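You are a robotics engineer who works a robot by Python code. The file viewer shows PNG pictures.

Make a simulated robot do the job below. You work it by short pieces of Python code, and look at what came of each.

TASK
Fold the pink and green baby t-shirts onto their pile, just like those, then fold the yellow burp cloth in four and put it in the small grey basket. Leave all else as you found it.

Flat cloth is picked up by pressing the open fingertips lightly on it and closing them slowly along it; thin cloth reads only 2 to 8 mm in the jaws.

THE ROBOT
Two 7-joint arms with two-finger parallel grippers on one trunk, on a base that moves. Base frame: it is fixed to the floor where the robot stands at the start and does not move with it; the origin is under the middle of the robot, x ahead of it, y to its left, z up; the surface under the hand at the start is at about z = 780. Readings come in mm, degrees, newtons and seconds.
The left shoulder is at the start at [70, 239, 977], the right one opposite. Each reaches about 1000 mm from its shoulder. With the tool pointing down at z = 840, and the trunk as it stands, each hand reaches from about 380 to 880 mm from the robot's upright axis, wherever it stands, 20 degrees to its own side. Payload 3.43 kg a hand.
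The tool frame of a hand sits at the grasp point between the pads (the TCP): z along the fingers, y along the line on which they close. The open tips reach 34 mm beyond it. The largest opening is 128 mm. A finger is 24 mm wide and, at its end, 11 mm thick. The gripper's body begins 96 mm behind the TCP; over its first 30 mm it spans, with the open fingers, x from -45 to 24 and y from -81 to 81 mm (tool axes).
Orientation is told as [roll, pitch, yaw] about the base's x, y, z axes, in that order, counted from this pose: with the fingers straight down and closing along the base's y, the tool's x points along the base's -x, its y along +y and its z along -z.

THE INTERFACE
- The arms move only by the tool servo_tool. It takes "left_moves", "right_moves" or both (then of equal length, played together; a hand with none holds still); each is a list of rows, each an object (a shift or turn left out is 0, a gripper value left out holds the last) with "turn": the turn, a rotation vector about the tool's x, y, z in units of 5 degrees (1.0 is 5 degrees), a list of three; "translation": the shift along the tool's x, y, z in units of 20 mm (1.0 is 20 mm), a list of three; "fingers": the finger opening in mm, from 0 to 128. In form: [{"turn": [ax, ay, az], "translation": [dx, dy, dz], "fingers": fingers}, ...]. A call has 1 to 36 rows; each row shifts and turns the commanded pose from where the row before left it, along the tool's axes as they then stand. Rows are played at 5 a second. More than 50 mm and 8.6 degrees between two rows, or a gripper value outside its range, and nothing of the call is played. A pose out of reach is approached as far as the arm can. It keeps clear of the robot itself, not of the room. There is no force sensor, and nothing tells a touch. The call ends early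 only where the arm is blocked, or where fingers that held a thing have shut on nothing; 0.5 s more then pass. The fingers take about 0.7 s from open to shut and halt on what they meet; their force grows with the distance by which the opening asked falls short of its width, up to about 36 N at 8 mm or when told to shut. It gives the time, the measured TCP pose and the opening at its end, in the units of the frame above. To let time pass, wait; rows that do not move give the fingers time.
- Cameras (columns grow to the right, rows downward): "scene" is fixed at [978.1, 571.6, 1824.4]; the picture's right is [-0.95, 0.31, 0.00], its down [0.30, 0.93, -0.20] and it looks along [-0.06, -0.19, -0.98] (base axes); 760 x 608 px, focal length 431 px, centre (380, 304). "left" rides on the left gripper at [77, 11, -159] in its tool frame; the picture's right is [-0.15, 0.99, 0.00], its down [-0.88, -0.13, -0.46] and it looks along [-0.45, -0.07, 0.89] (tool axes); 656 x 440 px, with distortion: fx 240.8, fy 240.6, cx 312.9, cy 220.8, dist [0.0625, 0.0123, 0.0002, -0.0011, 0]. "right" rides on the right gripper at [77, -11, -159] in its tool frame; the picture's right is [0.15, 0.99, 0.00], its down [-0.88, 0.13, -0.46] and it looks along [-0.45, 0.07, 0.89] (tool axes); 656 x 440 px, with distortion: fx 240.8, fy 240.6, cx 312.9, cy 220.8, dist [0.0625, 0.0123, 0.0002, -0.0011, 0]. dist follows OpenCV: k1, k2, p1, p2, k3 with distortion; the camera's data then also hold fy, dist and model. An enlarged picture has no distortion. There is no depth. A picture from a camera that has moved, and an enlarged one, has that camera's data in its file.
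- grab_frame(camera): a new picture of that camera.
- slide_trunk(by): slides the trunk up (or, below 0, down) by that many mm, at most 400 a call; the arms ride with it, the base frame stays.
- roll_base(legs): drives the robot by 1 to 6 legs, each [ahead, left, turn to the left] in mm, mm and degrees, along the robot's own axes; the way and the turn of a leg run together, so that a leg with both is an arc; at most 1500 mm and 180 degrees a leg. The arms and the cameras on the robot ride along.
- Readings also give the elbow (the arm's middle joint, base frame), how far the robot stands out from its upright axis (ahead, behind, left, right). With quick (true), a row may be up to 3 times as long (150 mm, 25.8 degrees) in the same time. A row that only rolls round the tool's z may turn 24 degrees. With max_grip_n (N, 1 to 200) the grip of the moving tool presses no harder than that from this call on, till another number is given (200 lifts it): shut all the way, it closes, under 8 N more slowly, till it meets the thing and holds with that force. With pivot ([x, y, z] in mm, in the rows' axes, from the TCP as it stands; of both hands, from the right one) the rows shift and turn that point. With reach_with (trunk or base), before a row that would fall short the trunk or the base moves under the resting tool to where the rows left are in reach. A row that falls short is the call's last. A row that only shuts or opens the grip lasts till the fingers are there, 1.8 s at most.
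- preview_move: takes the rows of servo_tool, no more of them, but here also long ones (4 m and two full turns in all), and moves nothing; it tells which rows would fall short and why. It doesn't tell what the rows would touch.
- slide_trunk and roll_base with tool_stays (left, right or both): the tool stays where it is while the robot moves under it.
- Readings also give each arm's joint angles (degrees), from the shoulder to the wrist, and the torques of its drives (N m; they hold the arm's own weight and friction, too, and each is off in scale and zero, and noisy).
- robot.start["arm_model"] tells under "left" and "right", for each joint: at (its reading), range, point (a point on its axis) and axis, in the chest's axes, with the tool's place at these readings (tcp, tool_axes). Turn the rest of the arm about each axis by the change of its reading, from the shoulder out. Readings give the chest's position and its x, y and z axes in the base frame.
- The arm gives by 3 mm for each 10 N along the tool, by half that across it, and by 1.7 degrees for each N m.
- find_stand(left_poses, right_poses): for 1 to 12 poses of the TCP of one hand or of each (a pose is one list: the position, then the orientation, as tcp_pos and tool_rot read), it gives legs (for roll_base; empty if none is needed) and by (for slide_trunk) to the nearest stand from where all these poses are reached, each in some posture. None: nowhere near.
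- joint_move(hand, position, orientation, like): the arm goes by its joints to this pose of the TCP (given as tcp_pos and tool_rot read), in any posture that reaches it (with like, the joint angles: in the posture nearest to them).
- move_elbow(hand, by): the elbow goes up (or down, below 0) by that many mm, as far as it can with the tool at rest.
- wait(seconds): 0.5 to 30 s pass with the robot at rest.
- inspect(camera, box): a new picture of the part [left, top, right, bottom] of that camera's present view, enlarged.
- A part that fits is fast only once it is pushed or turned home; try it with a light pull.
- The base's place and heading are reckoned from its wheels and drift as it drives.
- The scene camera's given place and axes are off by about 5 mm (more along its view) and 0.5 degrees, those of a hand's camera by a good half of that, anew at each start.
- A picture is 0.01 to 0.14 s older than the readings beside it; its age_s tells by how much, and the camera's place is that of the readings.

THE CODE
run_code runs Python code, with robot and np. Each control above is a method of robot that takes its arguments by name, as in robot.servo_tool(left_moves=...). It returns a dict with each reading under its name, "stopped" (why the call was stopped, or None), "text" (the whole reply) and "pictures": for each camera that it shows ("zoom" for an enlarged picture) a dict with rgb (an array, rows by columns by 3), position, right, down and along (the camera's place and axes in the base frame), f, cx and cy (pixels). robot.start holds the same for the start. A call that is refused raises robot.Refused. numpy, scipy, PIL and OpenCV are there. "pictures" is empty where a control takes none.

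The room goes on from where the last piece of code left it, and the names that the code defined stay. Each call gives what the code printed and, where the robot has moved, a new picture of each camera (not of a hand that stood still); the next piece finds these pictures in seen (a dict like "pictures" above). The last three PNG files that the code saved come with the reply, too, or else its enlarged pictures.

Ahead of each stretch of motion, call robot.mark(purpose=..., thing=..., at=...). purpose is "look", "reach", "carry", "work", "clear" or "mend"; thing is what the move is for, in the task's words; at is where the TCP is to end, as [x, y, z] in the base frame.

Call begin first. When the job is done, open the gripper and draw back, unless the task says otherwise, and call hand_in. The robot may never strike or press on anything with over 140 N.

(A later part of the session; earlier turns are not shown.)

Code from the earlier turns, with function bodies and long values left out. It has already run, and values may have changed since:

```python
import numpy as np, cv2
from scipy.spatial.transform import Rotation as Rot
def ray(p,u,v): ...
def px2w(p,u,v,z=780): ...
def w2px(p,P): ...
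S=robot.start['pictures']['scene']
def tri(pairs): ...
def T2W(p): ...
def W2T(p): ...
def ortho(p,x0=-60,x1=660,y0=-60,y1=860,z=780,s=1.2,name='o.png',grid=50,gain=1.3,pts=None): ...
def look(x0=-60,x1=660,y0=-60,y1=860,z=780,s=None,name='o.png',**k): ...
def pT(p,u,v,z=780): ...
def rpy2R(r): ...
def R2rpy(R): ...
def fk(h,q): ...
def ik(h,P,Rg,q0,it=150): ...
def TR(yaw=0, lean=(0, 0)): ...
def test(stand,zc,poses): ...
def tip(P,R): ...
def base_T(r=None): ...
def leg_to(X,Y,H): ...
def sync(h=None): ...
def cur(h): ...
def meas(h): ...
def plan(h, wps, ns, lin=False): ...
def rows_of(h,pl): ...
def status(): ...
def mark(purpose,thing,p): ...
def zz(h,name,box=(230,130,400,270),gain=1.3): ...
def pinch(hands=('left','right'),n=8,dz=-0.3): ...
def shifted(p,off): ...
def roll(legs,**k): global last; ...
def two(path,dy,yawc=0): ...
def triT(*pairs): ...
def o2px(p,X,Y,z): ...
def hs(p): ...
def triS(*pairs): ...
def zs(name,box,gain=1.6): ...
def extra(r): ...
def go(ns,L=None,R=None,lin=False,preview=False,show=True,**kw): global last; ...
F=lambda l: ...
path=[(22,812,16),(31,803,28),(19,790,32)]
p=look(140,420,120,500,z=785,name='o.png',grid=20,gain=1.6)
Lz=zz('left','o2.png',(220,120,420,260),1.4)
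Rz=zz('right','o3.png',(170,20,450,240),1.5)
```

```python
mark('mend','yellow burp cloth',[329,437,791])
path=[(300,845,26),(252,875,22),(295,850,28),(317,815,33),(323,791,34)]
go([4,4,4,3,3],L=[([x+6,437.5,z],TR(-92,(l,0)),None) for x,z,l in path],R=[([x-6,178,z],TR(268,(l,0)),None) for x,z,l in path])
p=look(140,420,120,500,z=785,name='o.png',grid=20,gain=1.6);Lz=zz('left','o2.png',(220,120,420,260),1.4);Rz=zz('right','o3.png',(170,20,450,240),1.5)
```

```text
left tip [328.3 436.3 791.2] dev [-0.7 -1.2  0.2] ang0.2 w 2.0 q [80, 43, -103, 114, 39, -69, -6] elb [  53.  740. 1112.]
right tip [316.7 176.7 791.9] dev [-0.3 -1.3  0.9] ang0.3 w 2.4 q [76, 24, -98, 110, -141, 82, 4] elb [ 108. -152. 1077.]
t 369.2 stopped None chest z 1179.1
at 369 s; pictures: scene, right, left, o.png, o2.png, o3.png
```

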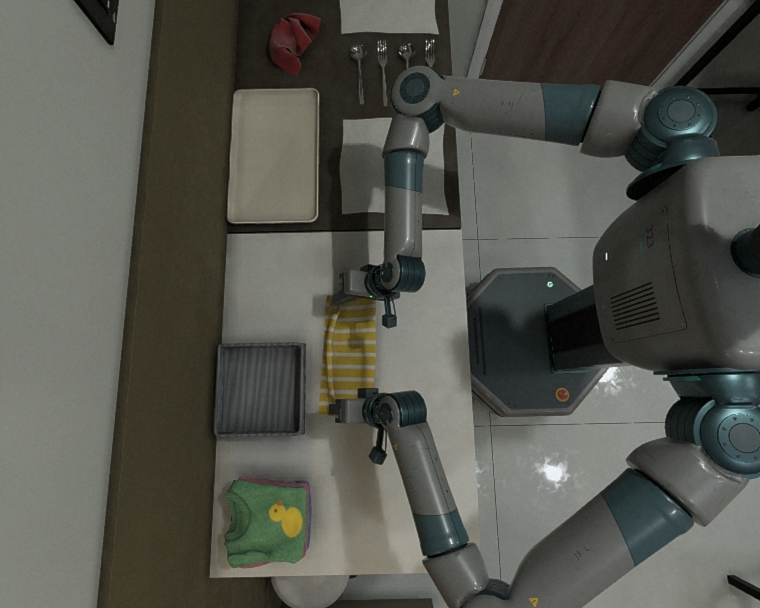

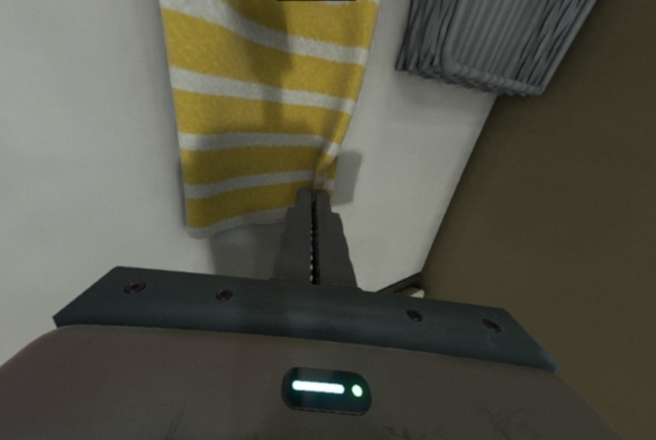

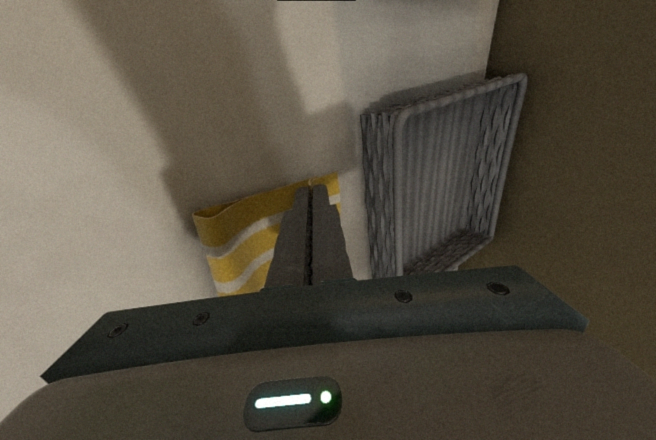

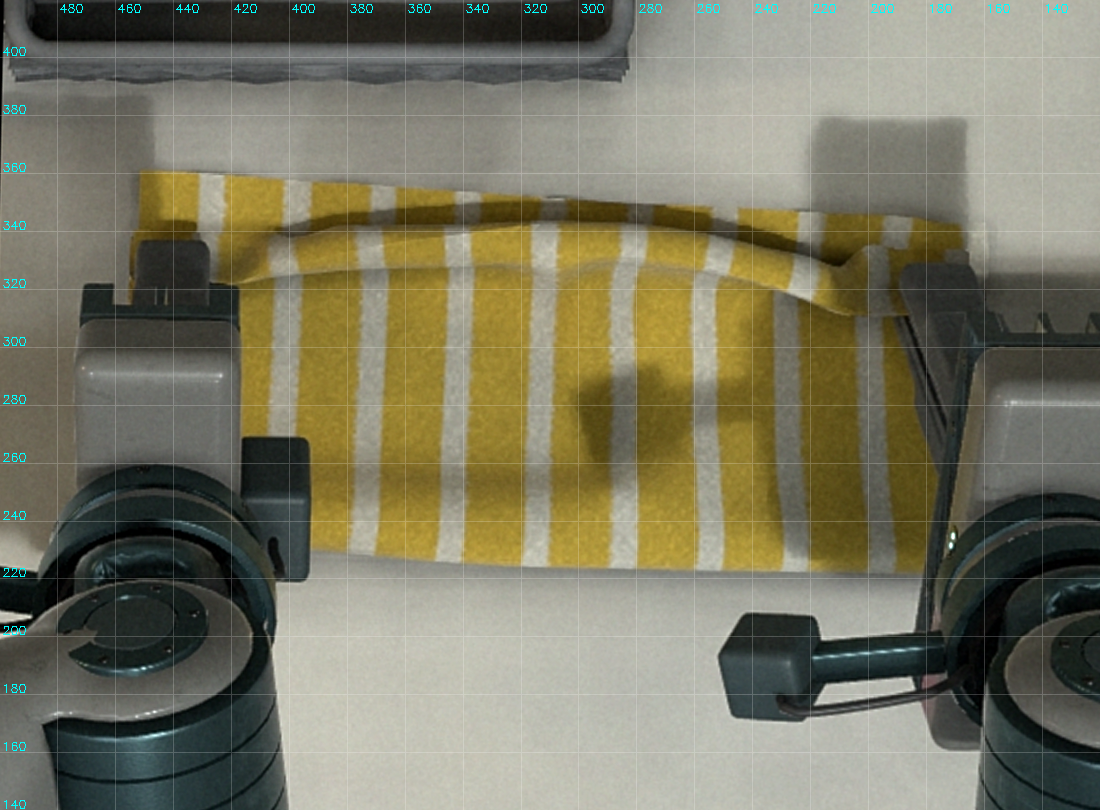

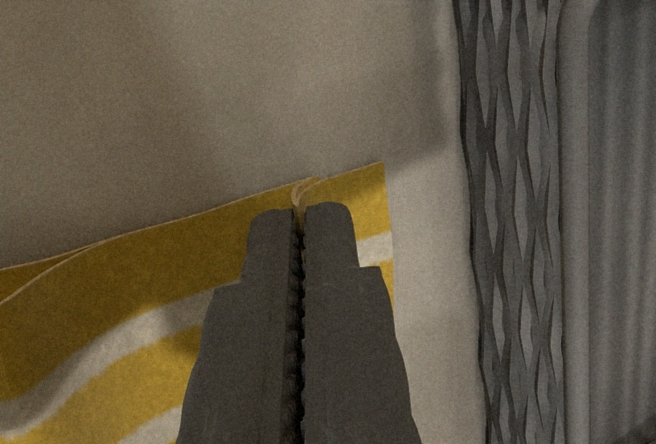

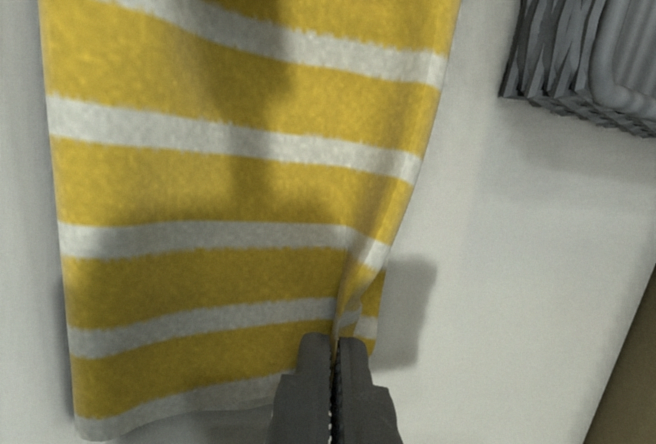

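```python
mark('clear','yellow burp cloth',[230,440,865])
go([3,3,6],L=[([331,437.5,796],None,24),([318,438,825],TR(-90,(26,0)),36),([230,440,868],TR(-62,(4,0)),52)],R=[([319,178,796],None,24),([306,177,825],TR(266,(26,0)),36),([315,165,868],TR(238,(4,0)),52)])
p=look(140,420,120,500,z=785,name='o.png',grid=20,gain=1.6);Lz=zz('left','o2.png',(260,130,440,250),1.4);Rz=zz('right','o3.png',(160,60,400,230),1.5)
```

```text
left tip [229.1 439.4 868. ] dev [-0.9 -0.6 -0. ] ang0.3 w 51.6 q [89, 43, -95, 113, 83, -84, 9] elb [  57.  743. 1170.]
right tip [314.5 164.2 869.4] dev [-0.5 -0.8  1.4] ang0.1 w 52.8 q [82, 22, -84, 90, -101, 92, 9] elb [ 124. -134. 1127.]
t 373.4 stopped None chest z 1178.7
at 373 s; pictures: scene, right, left, o.png, o2.png, o3.png
```

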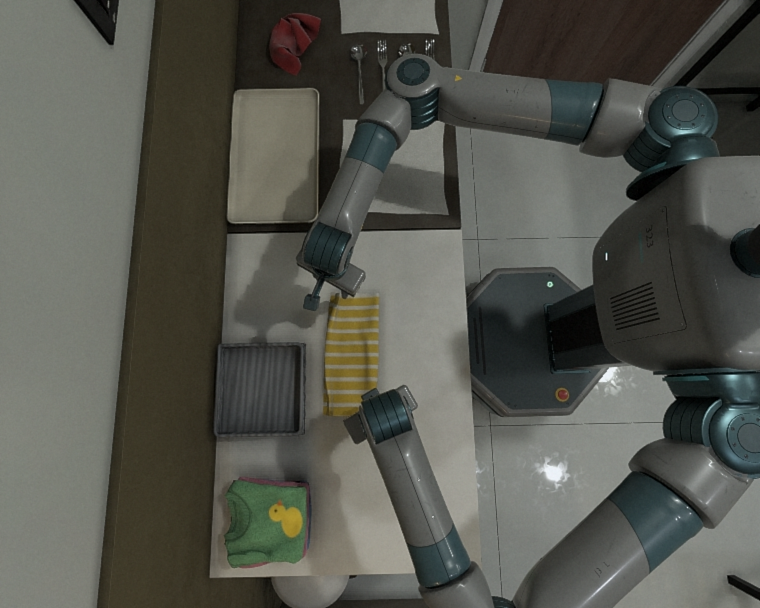

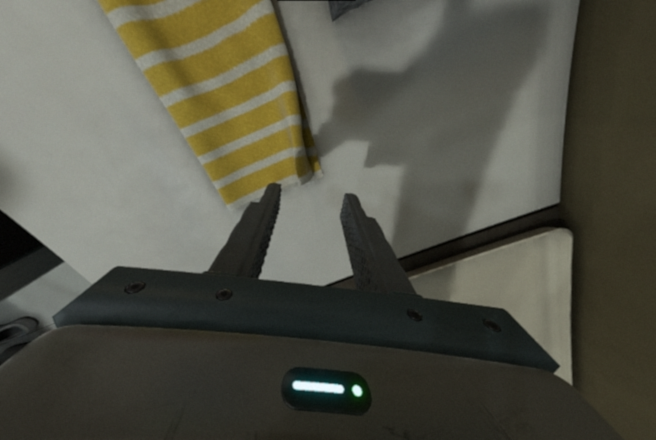

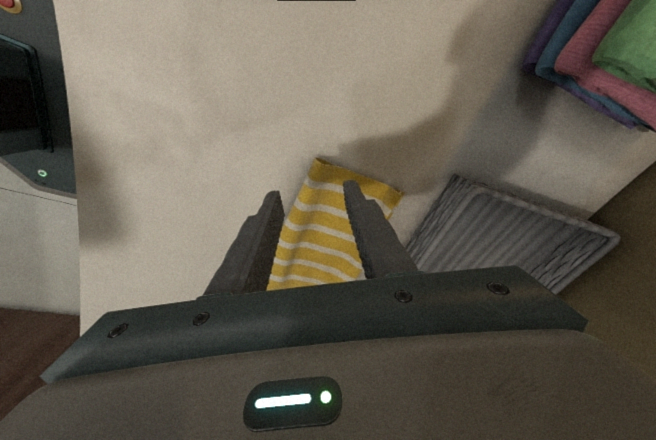

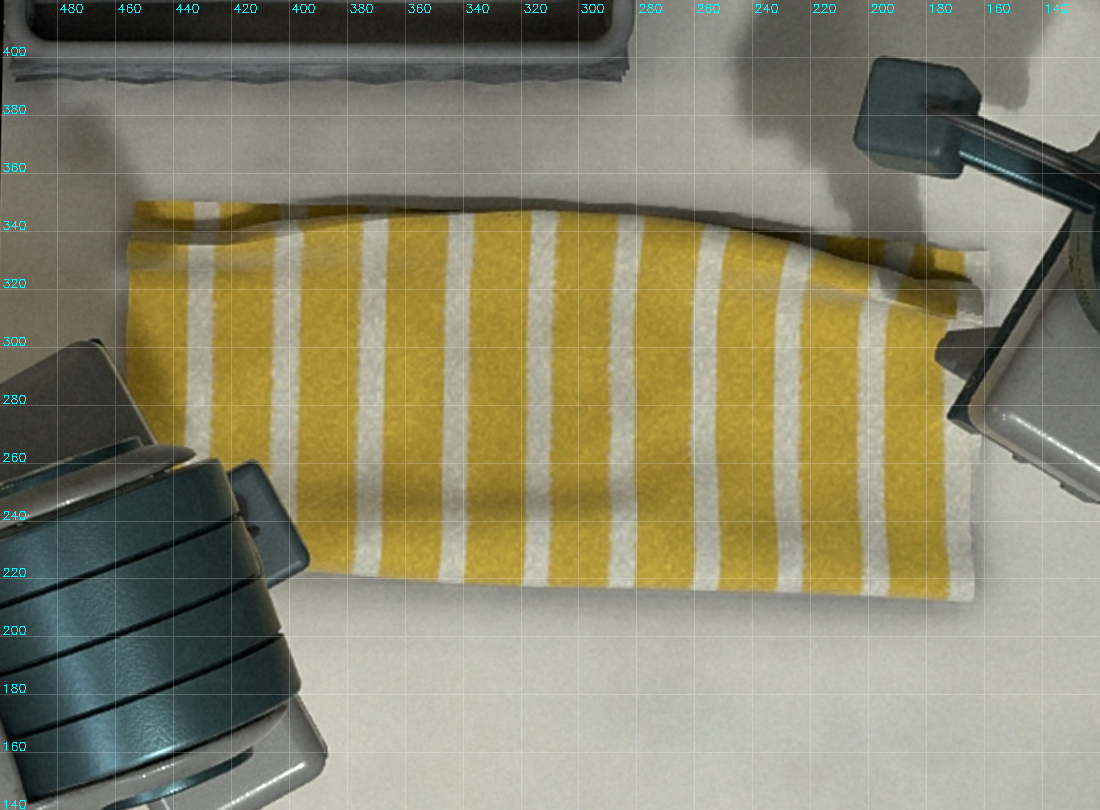

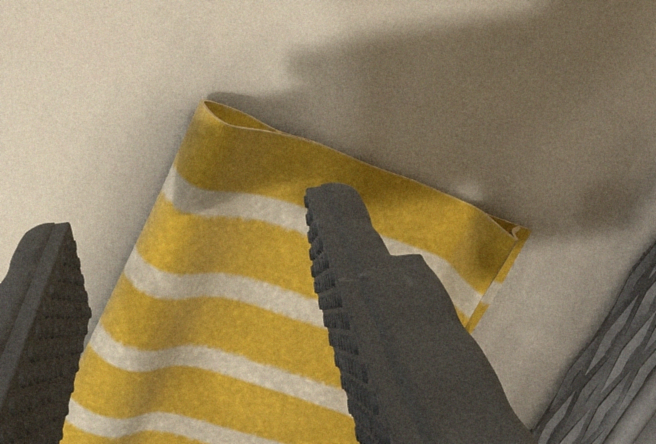

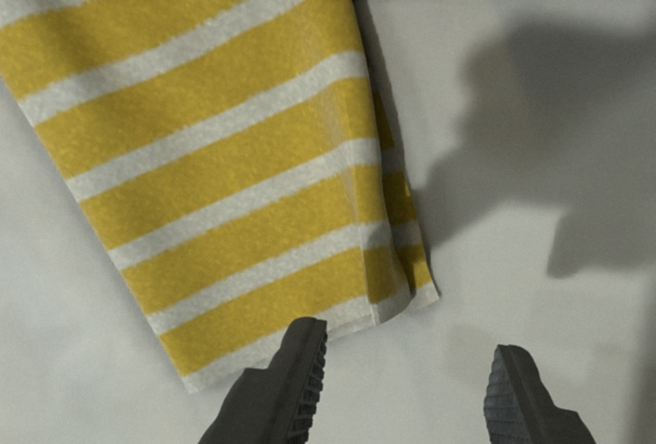

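```python
status()
p=look(150,620,100,560,z=781,name='v1.png',grid=50)
import inspect as _i
```

```text
left tip [229.1 439.4 868. ] dev [-0.9 -0.6 -0. ] ang0.3 w 51.6 q [89, 43, -95, 113, 83, -84, 9] elb [  57.  743. 1170.]
right tip [314.5 164.2 869.4] dev [-0.5 -0.8  1.4] ang0.1 w 52.8 q [82, 22, -84, 90, -101, 92, 9] elb [ 124. -134. 1127.]
t 373.4 stopped None chest z 1178.7
at 373 s; pictures: v1.png
```

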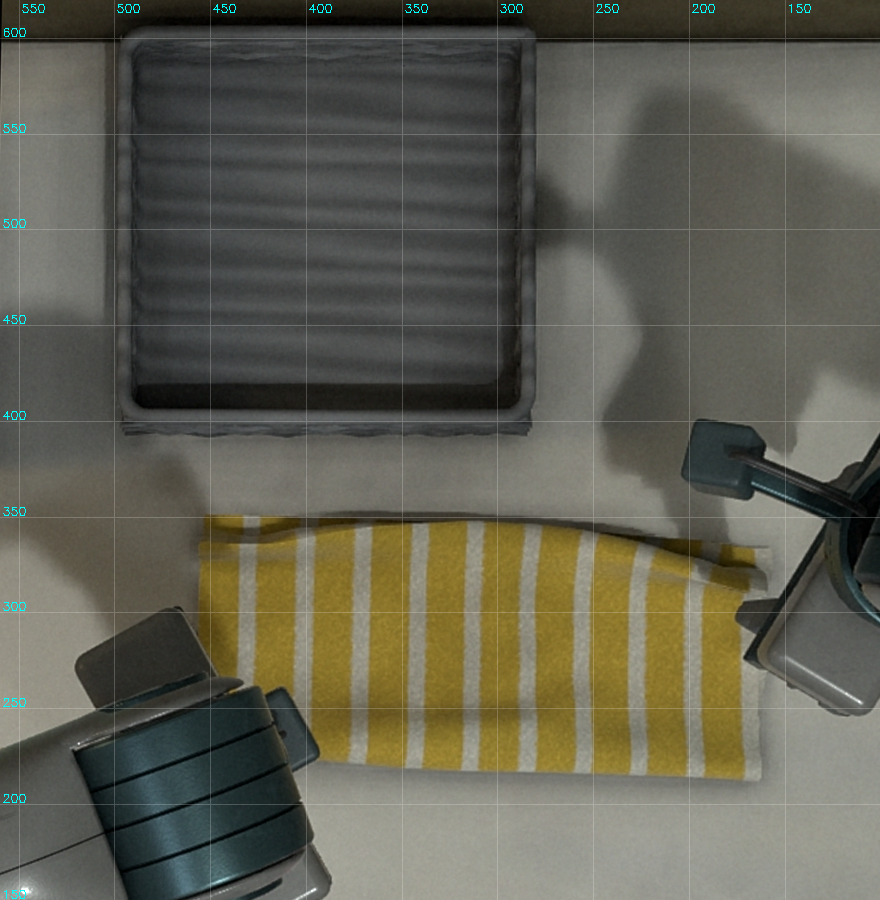

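```python
print(W2T(np.array(S['position'])) if 'W2T' in globals() else None)
from PIL import Image
pl_=robot.grab_frame(camera='left')['pictures']['left'];pr_=robot.grab_frame(camera='right')['pictures']['right']
Image.fromarray(np.vstack([pl_['rgb'],pr_['rgb']])).resize((984,1320)).save('h.png')
```

```text
[ 215.40365615  398.88303413 1824.4       ]
at 373 s; pictures: h.png
```

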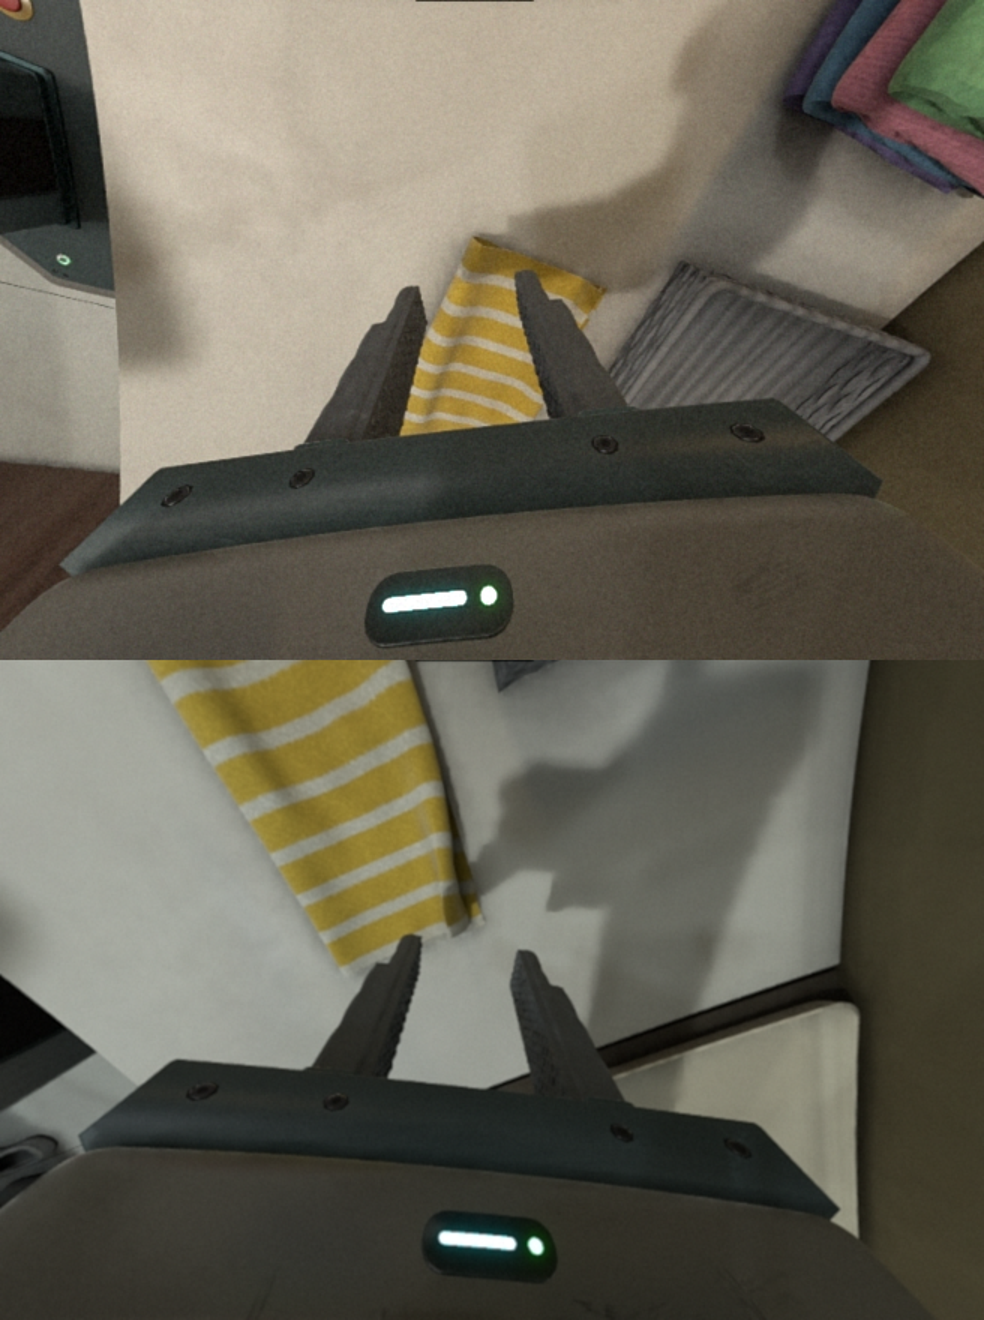

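```python
a=zz('left','a.png',box=(400,150,640,310),gain=1.5)
c=w2px(S,T2W([[x,y,z] for x in (370,620) for y in (260,520) for z in (780,850)]))
box=[int(c[:,0].min()),int(c[:,1].min()),int(c[:,0].max()),int(c[:,1].max())]
b=zs('b.png',box,gain=1.9)
print(a['rgb'].shape,b['rgb'].shape)
```

```text
(444, 656, 3) (608, 760, 3)
at 373 s; pictures: a.png, b.png
```

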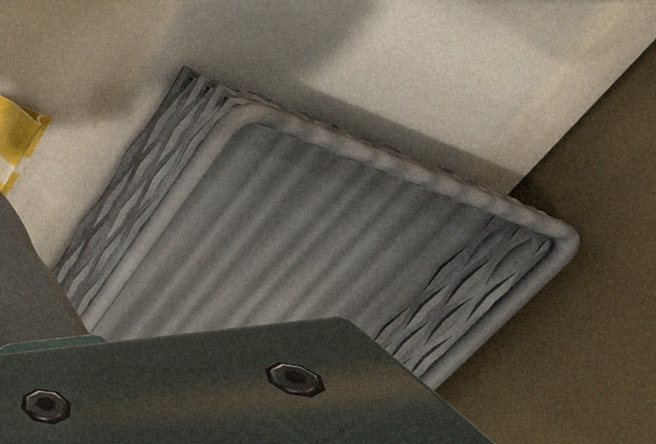

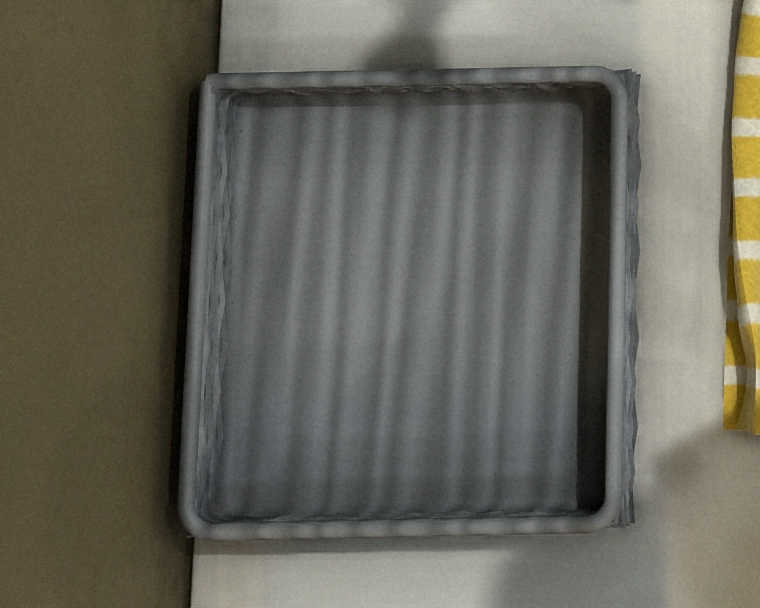

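```python
ha=hs(a)
print('far-left rim');triS((ha,568,237),(b,191,526))
print('near-left rim');triS((ha,247,113),(b,607,521))
print('near-left bottom',pT(ha,185,66,780).round(1),pT(b,634,523,780).round(1))
for z in (835,):
    for n,uv in dict(farL=(191,526),nearL=(607,521),nearR=(614,79),farR=(209,82),nearIn=(608,300),nearOut=(623,300),farIn=(204,300)).items(): print(n,pT(b,*uv,z).round(1))
print('floor far',pT(b,226,300,785).round(1))
print(base_T())
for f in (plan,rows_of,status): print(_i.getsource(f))
```

```text
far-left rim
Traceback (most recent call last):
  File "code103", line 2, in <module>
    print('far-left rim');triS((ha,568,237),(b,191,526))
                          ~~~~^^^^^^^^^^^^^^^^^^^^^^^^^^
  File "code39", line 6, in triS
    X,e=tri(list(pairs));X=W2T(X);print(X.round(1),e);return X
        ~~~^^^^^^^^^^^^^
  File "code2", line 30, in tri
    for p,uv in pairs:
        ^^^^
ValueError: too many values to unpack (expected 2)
at 373 s; pictures: none, as the robot has not moved
```

```python
print('far-left rim');triS((ha,(568,237)),(b,(191,526)))
print('near-left rim');triS((ha,(247,113)),(b,(607,521)))
print('near-left bottom',pT(ha,185,66,780).round(1),pT(b,634,523,780).round(1))
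for z in (835,):
    for n,uv in dict(farL=(191,526),nearL=(607,521),nearR=(614,79),farR=(209,82),nearIn=(608,300),nearOut=(623,300),farIn=(204,300)).items(): print(n,pT(b,*uv,z).round(1))
print('floor far',pT(b,226,300,785).round(1))
print(base_T())
```

```text
far-left rim
[582.1 486.2 826.4] [array([ 4.9, -3.1]), array([ 1.4, -4.8])]
near-left rim
[395.2 488.4 832.5] [array([ 2.3, -1.9]), array([ 0.8, -2.3])]
near-left bottom [400.6 491.4 780. ] [392.4 495.4 780. ]
farL [579.4 487.5 835. ]
nearL [395.1 489.2 835. ]
nearR [395. 293. 835.]
farR [581.7 290.5 835. ]
nearIn [396.2 393.  835. ]
nearOut [389.4 393.1 835. ]
farIn [578.8 389.2 835. ]
floor far [586.7 388.9 785. ]
[-352.74406357  236.95929105   -0.4       ]
at 373 s; pictures: none, as the robot has not moved
```

```python
ia=ortho(hs(pl_),190,380,380,490,z=782,s=3.5,name=None,grid=20,gain=1.1)
ib=ortho(hs(pr_),190,380,130,240,z=782,s=3.5,name=None,grid=20,gain=1.3)
Image.fromarray(np.hstack([ia,ib])).save('e.png')
def pair(c,yaw,lean=0,half=50.5,inw=4):
    # c centre of both tips; yaw: 0 = left near/right far, -90 = left at +Y; lean forward in +X
    Rz=Rot.from_euler('z',yaw,degrees=True).as_matrix();Rl=Rot.from_rotvec(np.radians([0,-lean,0])).as_matrix()
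    u=Rl@Rz@np.array([1.,0,0]);c=np.array(c,float)
    return (c-half*u,Rl@Rz@TR(0,(inw,0))),(c+half*u,Rl@Rz@TR(180,(-inw,0)))
def PW(lst,f=None):
    ps=[pair(*a) for a in lst]
    return dict(L=[(p[0][0],p[0][1],f) for p in ps],R=[(p[1][0],p[1][1],f) for p in ps])
seq=[((282,308,830),-2),((282,308,781),-2),((282,308,920),-2),((330,330,975),-45,5),((430,370,985),-90,20),((555,390,975),-90,32),((555,390,904),-90,32),((500,390,883),-90,30),((450,390,800),-90,25),((440,390,900),-90,20)]
go([3,1,2,4,4,3,2,2,3,2],**PW(seq),preview=True)
```

```text
max step 76 mm 30.3 deg every row is in reach
at 373 s; pictures: scene, e.png
```

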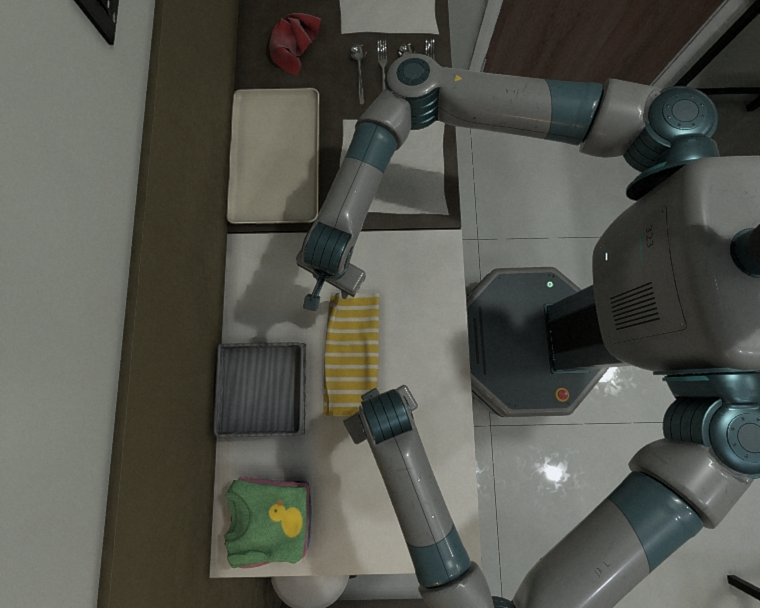

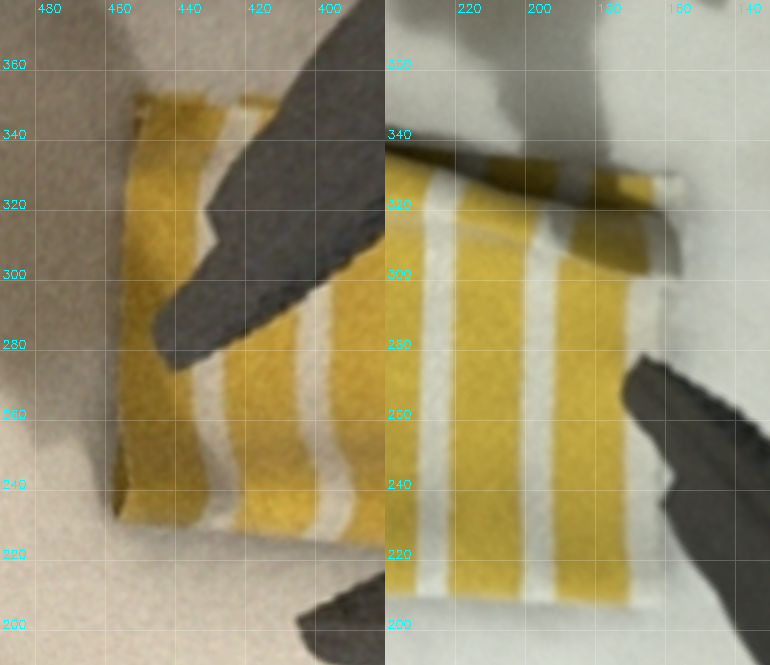

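```python
mark('reach','yellow burp cloth',(281,306.5,815))
(lp,lR),(rp,rR)=pair((281,306.5,815),-2.7,0,50)
go([9,6],L=[((224,378,858),TR(-12,(4,0)),None),(lp,lR,None)],R=[((336,236,858),TR(188,(-4,0)),None),(rp,rR,None)])
pl_=robot.grab_frame(camera='left')['pictures']['left'];pr_=robot.grab_frame(camera='right')['pictures']['right']
ia=ortho(hs(pl_),180,380,200,410,z=783,s=2.8,name=None,grid=20,gain=1.1,pts=[lp])
ib=ortho(hs(pr_),180,380,200,410,z=783,s=2.8,name=None,grid=20,gain=1.3,pts=[rp])
Image.fromarray(np.hstack([ia,ib])).save('e.png')
```

```text
left tip [230.3 307.9 814.8] dev [-0.7 -1.  -0.2] ang0.3 w 51.6 q [82, 26, -94, 106, 77, -84, 78] elb [ 117.  633. 1121.]
right tip [331.2 303.9 815.5] dev [ 0.2 -0.3  0.5] ang0.3 w 52.8 q [78, 0, -82, 60, -100, 92, 62] elb [ 139.   29. 1093.]
t 377.0 stopped None chest z 1175.1
at 377 s; pictures: scene, right, left, e.png
```

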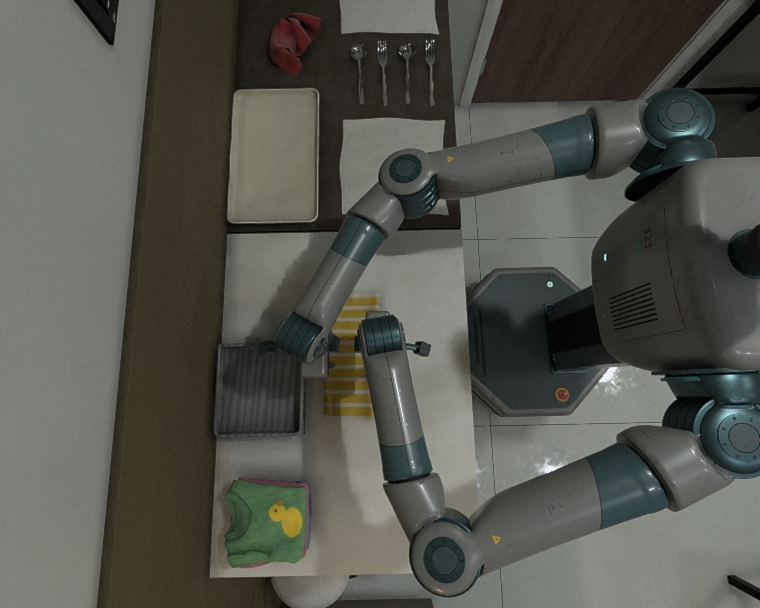

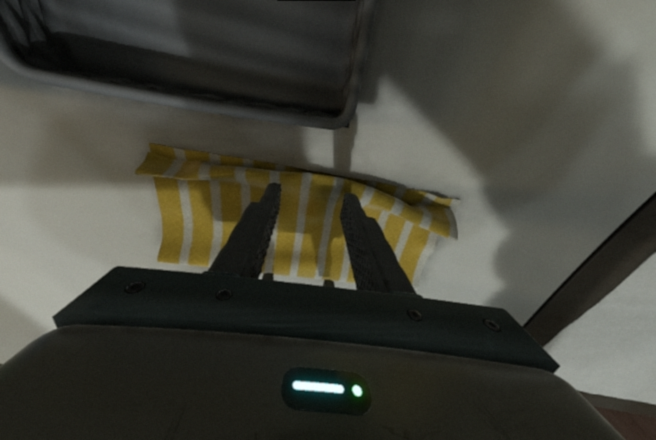

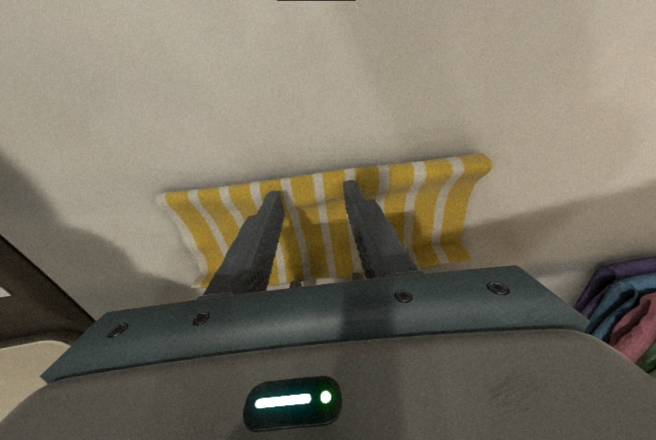

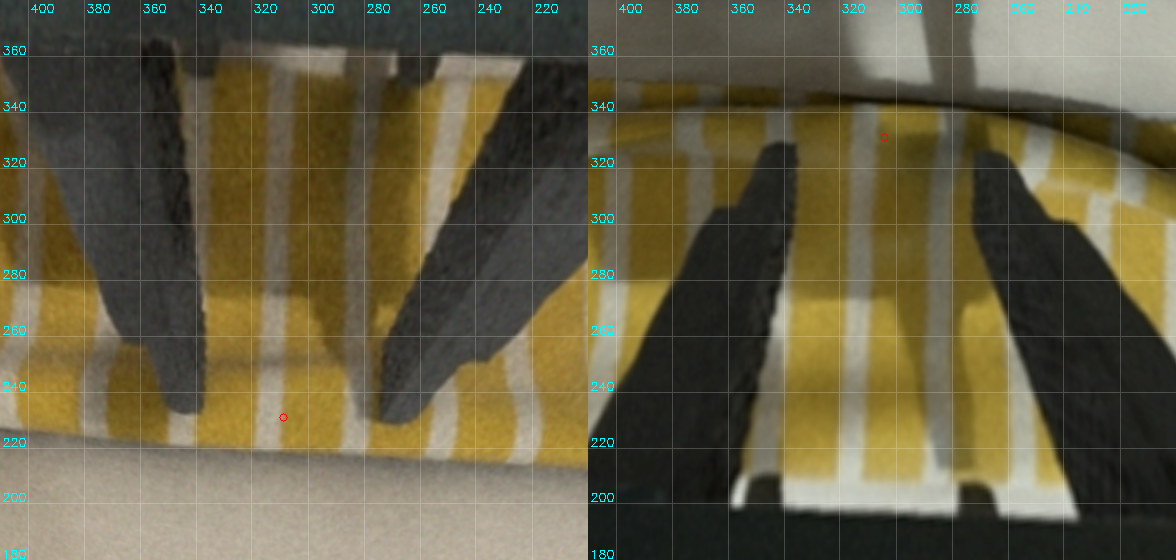

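```python
mark('reach','yellow burp cloth',(281,307.5,780))
go([4,3],**PW([((281,308,790),-2,0,50),((281,308,780),-2,0,50)]))
pinch(n=11)
a=zz('left','a.png',box=(220,120,410,260),gain=1.3);b=zz('right','b.png',box=(220,120,410,260),gain=2.2)
```

```text
left tip [230.5 308.9 782.5] dev [-0.5 -0.9  2.5] ang0.1 w 51.6 q [80, 26, -96, 105, 74, -82, 79] elb [ 115.  632. 1104.]
right tip [331.  305.6 784. ] dev [ 0.1 -0.7  4. ] ang0.3 w 52.0 q [76, -1, -84, 57, -102, 90, 59] elb [ 134.   36. 1078.]
t 378.9 stopped None chest z 1178.9
left tip [230.9 308.5 782.6] dev [-0.2 -1.3  2.9] ang0.3 w 3.6 q [80, 26, -96, 105, 74, -82, 79] elb [ 115.  630. 1104.]
right tip [331.3 306.2 784.1] dev [ 0.3 -0.   4.4] ang0.3 w 4.8 q [76, -1, -84, 58, -102, 89, 60] elb [ 134.   35. 1078.]
t 383.9 stopped None chest z 1178.7
at 384 s; pictures: scene, right, left, a.png, b.png
```

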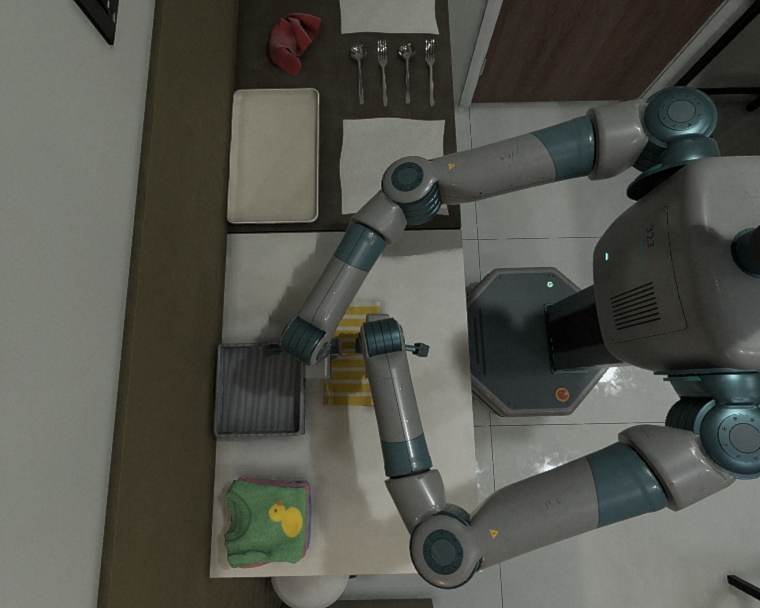

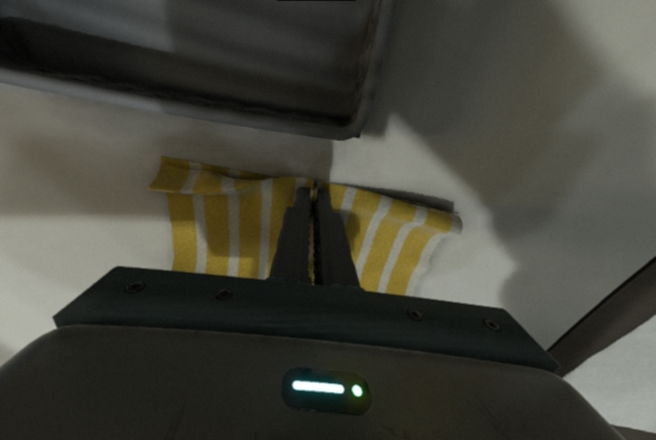

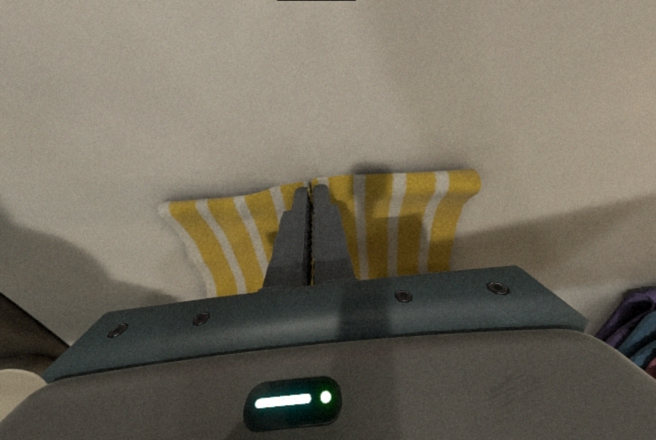

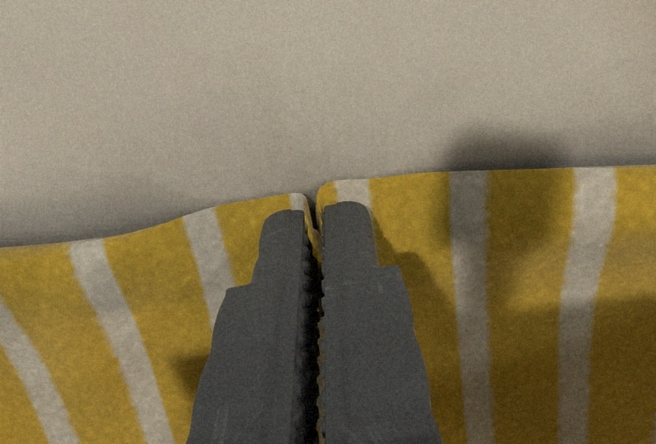

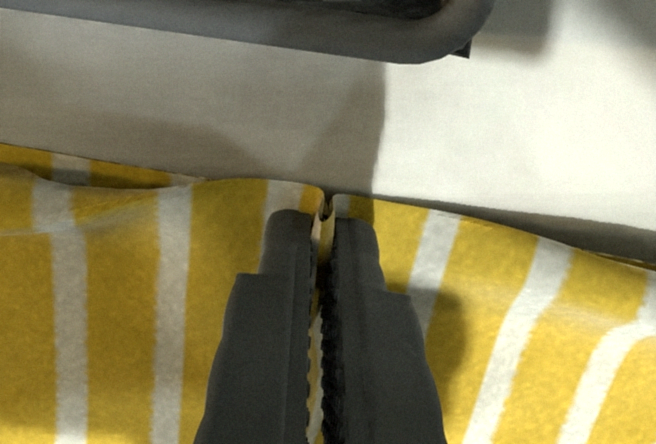

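```python
mark('work','yellow burp cloth',(281,312,945))
go([3,9],**PW([((281,308,800),-2,0,50),((281,312,945),-4,0,50)]))
a=zz('left','a.png',box=(200,100,430,280),gain=1.3);b=zz('right','b.png',box=(200,100,430,280),gain=2.0)
```

```text
left tip [230.5 314.9 945.5] dev [-0.6 -0.6  0.5] ang0.2 w 3.6 q [93, 28, -87, 108, 89, -92, 77] elb [ 117.  642. 1199.]
right tip [330.9 307.7 946.7] dev [-0.  -0.8  1.7] ang0.1 w 4.8 q [88, -1, -78, 61, -94, 101, 65] elb [ 146.   32. 1169.]
t 386.9 stopped None chest z 1178.0
at 388 s; pictures: scene, right, left, a.png, b.png
```

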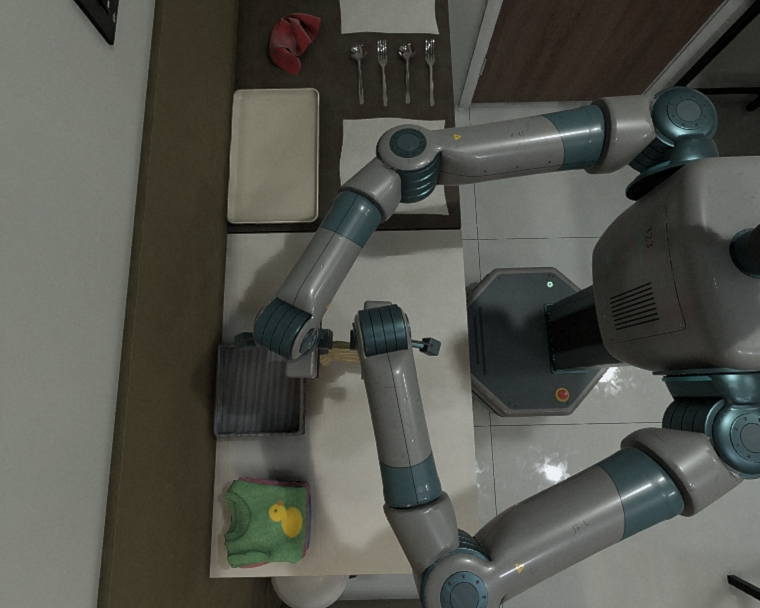

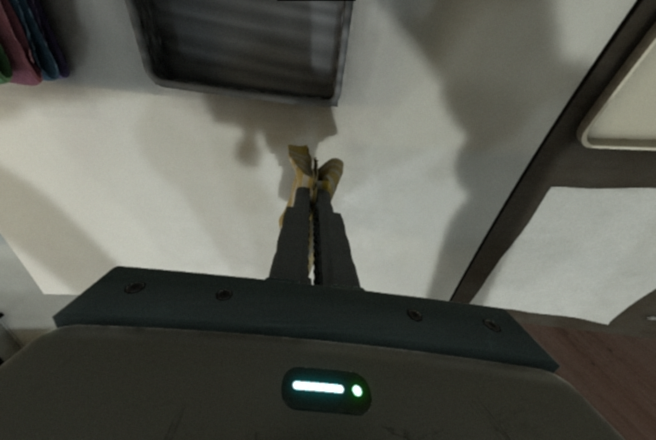

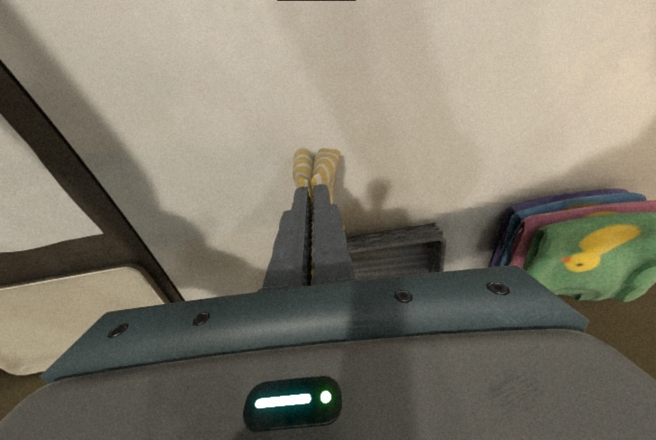

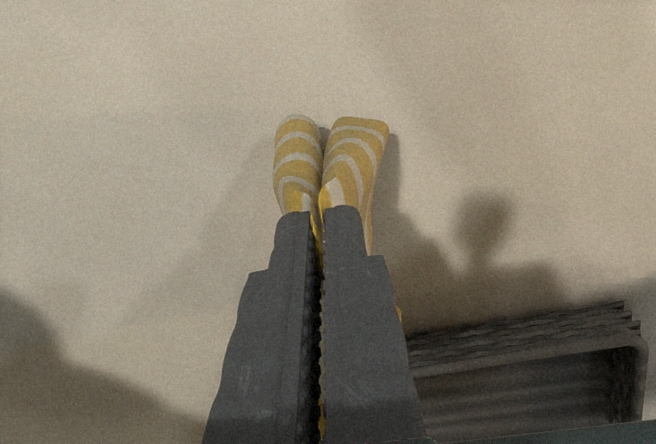

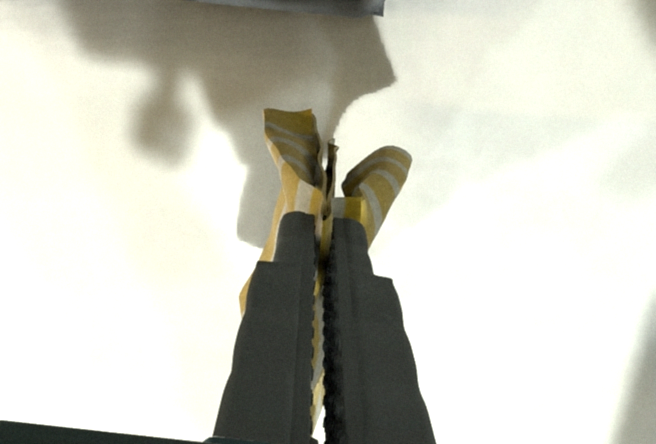

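```python
mark('carry','yellow burp cloth',(540,392,950))
go([8,8,6],**PW([((345,345,985),-45,8,50),((480,388,985),-87,27,50),((538,392,945),-90,32,50)]))
a=zz('left','a.png',box=(200,100,430,280),gain=1.5);b=zz('right','b.png',box=(200,100,430,280),gain=1.8)
```

```text
left tip [537.5 440.8 945.6] dev [-0.5 -1.2  0.6] ang0.2 w 3.6 q [90, 30, -90, 72, 70, -64, -45] elb [ 110.  659. 1179.]
right tip [538.6 341.  946.6] dev [ 0.6 -1.   1.6] ang0.1 w 4.8 q [86, -9, -79, 41, -123, 70, 141] elb [ 137.   90. 1158.]
t 393.6 stopped None chest z 1179.5
at 394 s; pictures: scene, right, left, a.png, b.png
```

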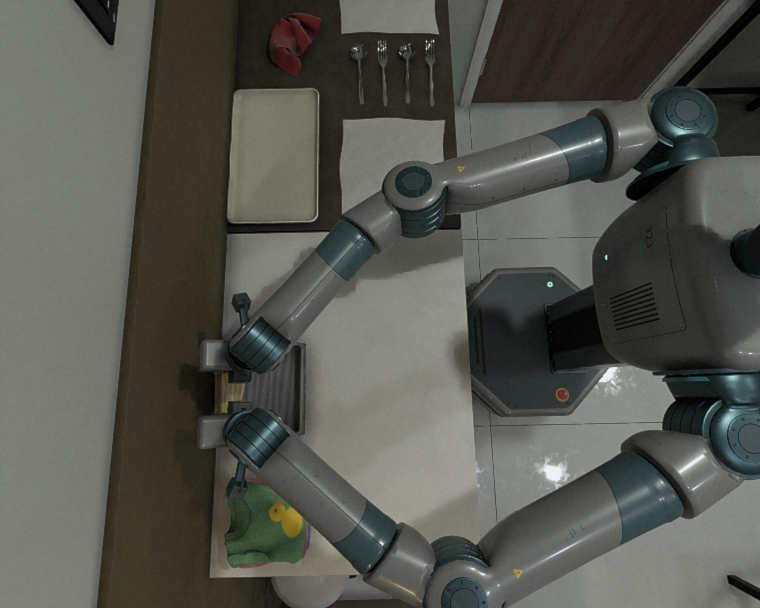

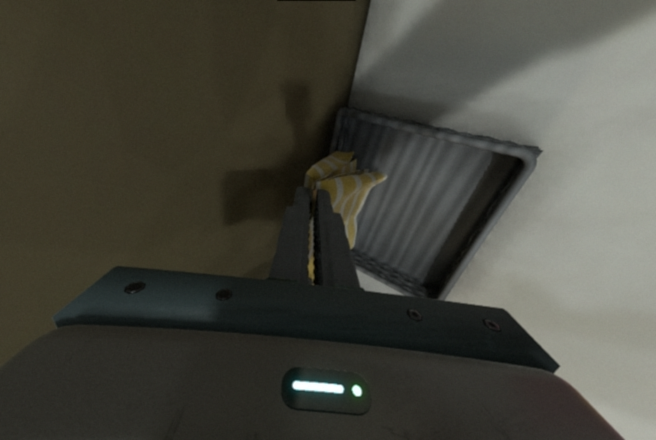

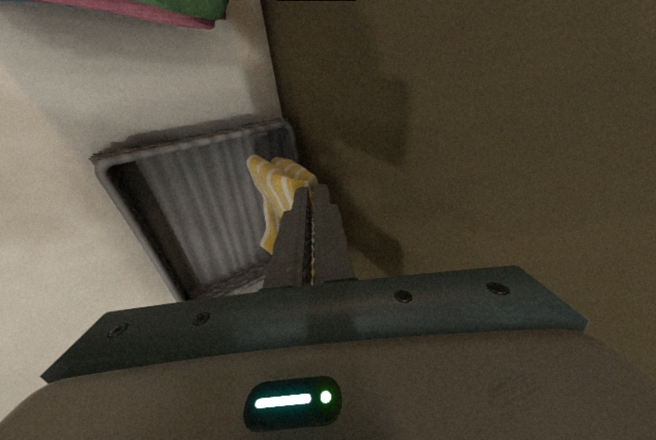

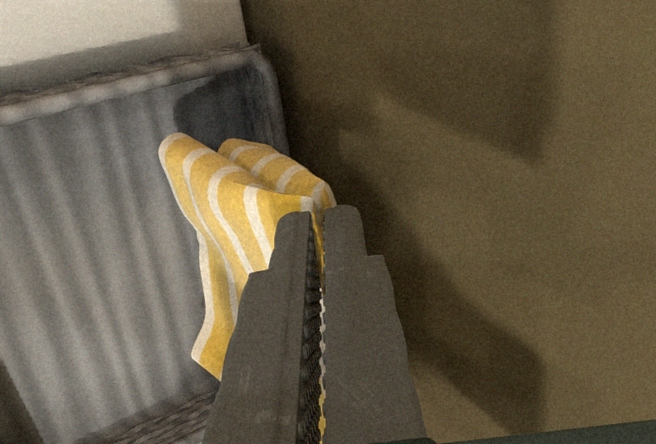

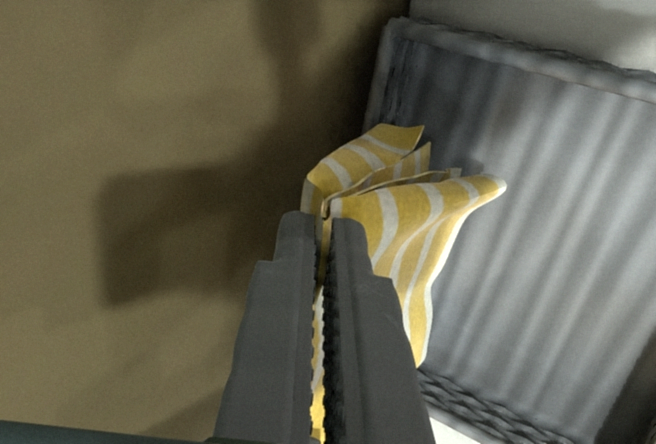

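```python
print('flared corner');triT((a,(193,357)),(b,(505,186)))
print('near half fold end');triT((a,(172,136)),(b,(418,366)))
for n,(p_,uv) in dict(farR=(b,(423,127)),farR2=(b,(380,125)),mid1=(b,(430,143)),mid2=(b,(461,170)),farL=(a,(228,141)),nearL=(a,(172,136))).items():
    print(n,pT(hs(p_),*uv,820).round(1))
pl_=robot.grab_frame(camera='left')['pictures']['left'];pr_=robot.grab_frame(camera='right')['pictures']['right']
ia=ortho(hs(pl_),370,620,270,510,z=832,s=2.4,name=None,grid=20,gain=1.4)
ib=ortho(hs(pr_),370,620,270,510,z=832,s=2.4,name=None,grid=20,gain=1.7)
Image.fromarray(np.hstack([ia,ib])).save('e.png')
```

```text
flared corner
[509.7 339.8 825.9] [array([ 2.1, -0.7]), array([2.6, 0.7])]
near half fold end
[530.  460.1 824.3] [array([-3.8,  0.9]), array([-3. , -0.9])]
farR [560.8 325.9 820. ]
farR2 [584.7 331.3 820. ]
mid1 [555.2 332.6 820. ]
mid2 [535.7 340.9 820. ]
farL [560.9 448.4 820. ]
nearL [533.2 458.9 820. ]
at 394 s; pictures: e.png
```

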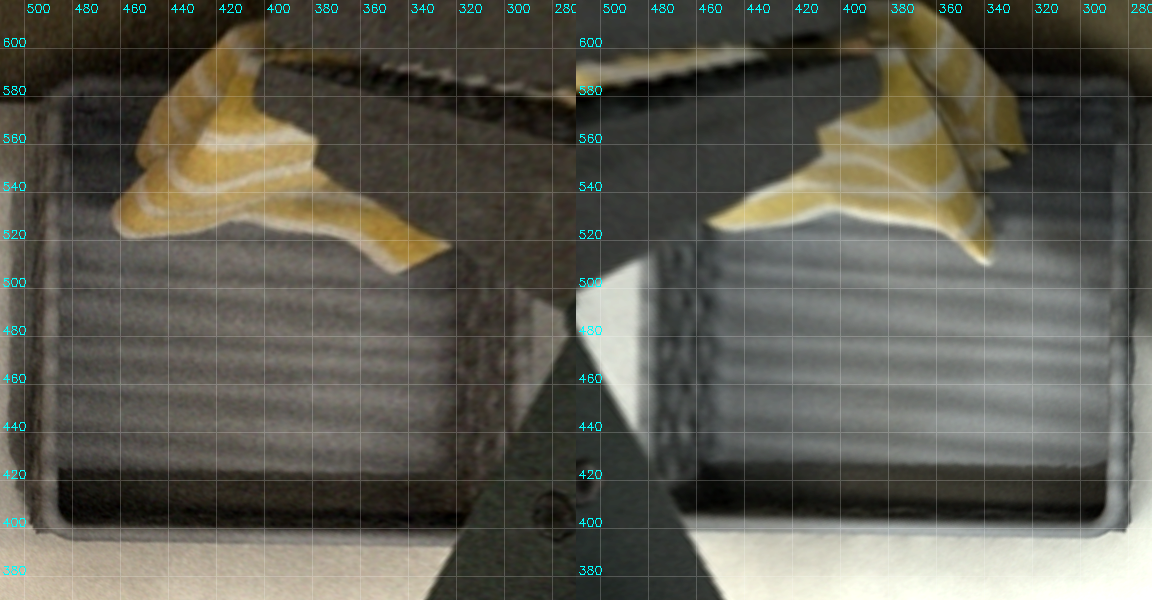

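```python
mark('carry','yellow burp cloth',(450,389,803))
go([4,4,3,5,4],**PW([((544,390,920),-90,33,50),((567,389,914),-90,34,50),((564,389,903),-90,34,50),((526,389,894),-90,32,50),((490,389,873),-90,30,50)]))
a=zz('left','a.png',box=(180,100,450,290),gain=1.5);b=zz('right','b.png',box=(180,100,450,290),gain=1.8)
```

```text
left tip [489.5 437.6 874.2] dev [-0.5 -1.4  1.2] ang0.2 w 3.6 q [85, 34, -92, 81, 65, -62, -37] elb [  96.  683. 1145.]
right tip [489.3 337.9 874.8] dev [-0.7 -1.1  1.8] ang0.3 w 4.8 q [80, -3, -82, 56, -127, 72, 150] elb [ 139.   48. 1112.]
t 398.5 stopped None chest z 1179.0
at 399 s; pictures: scene, right, left, a.png, b.png
```

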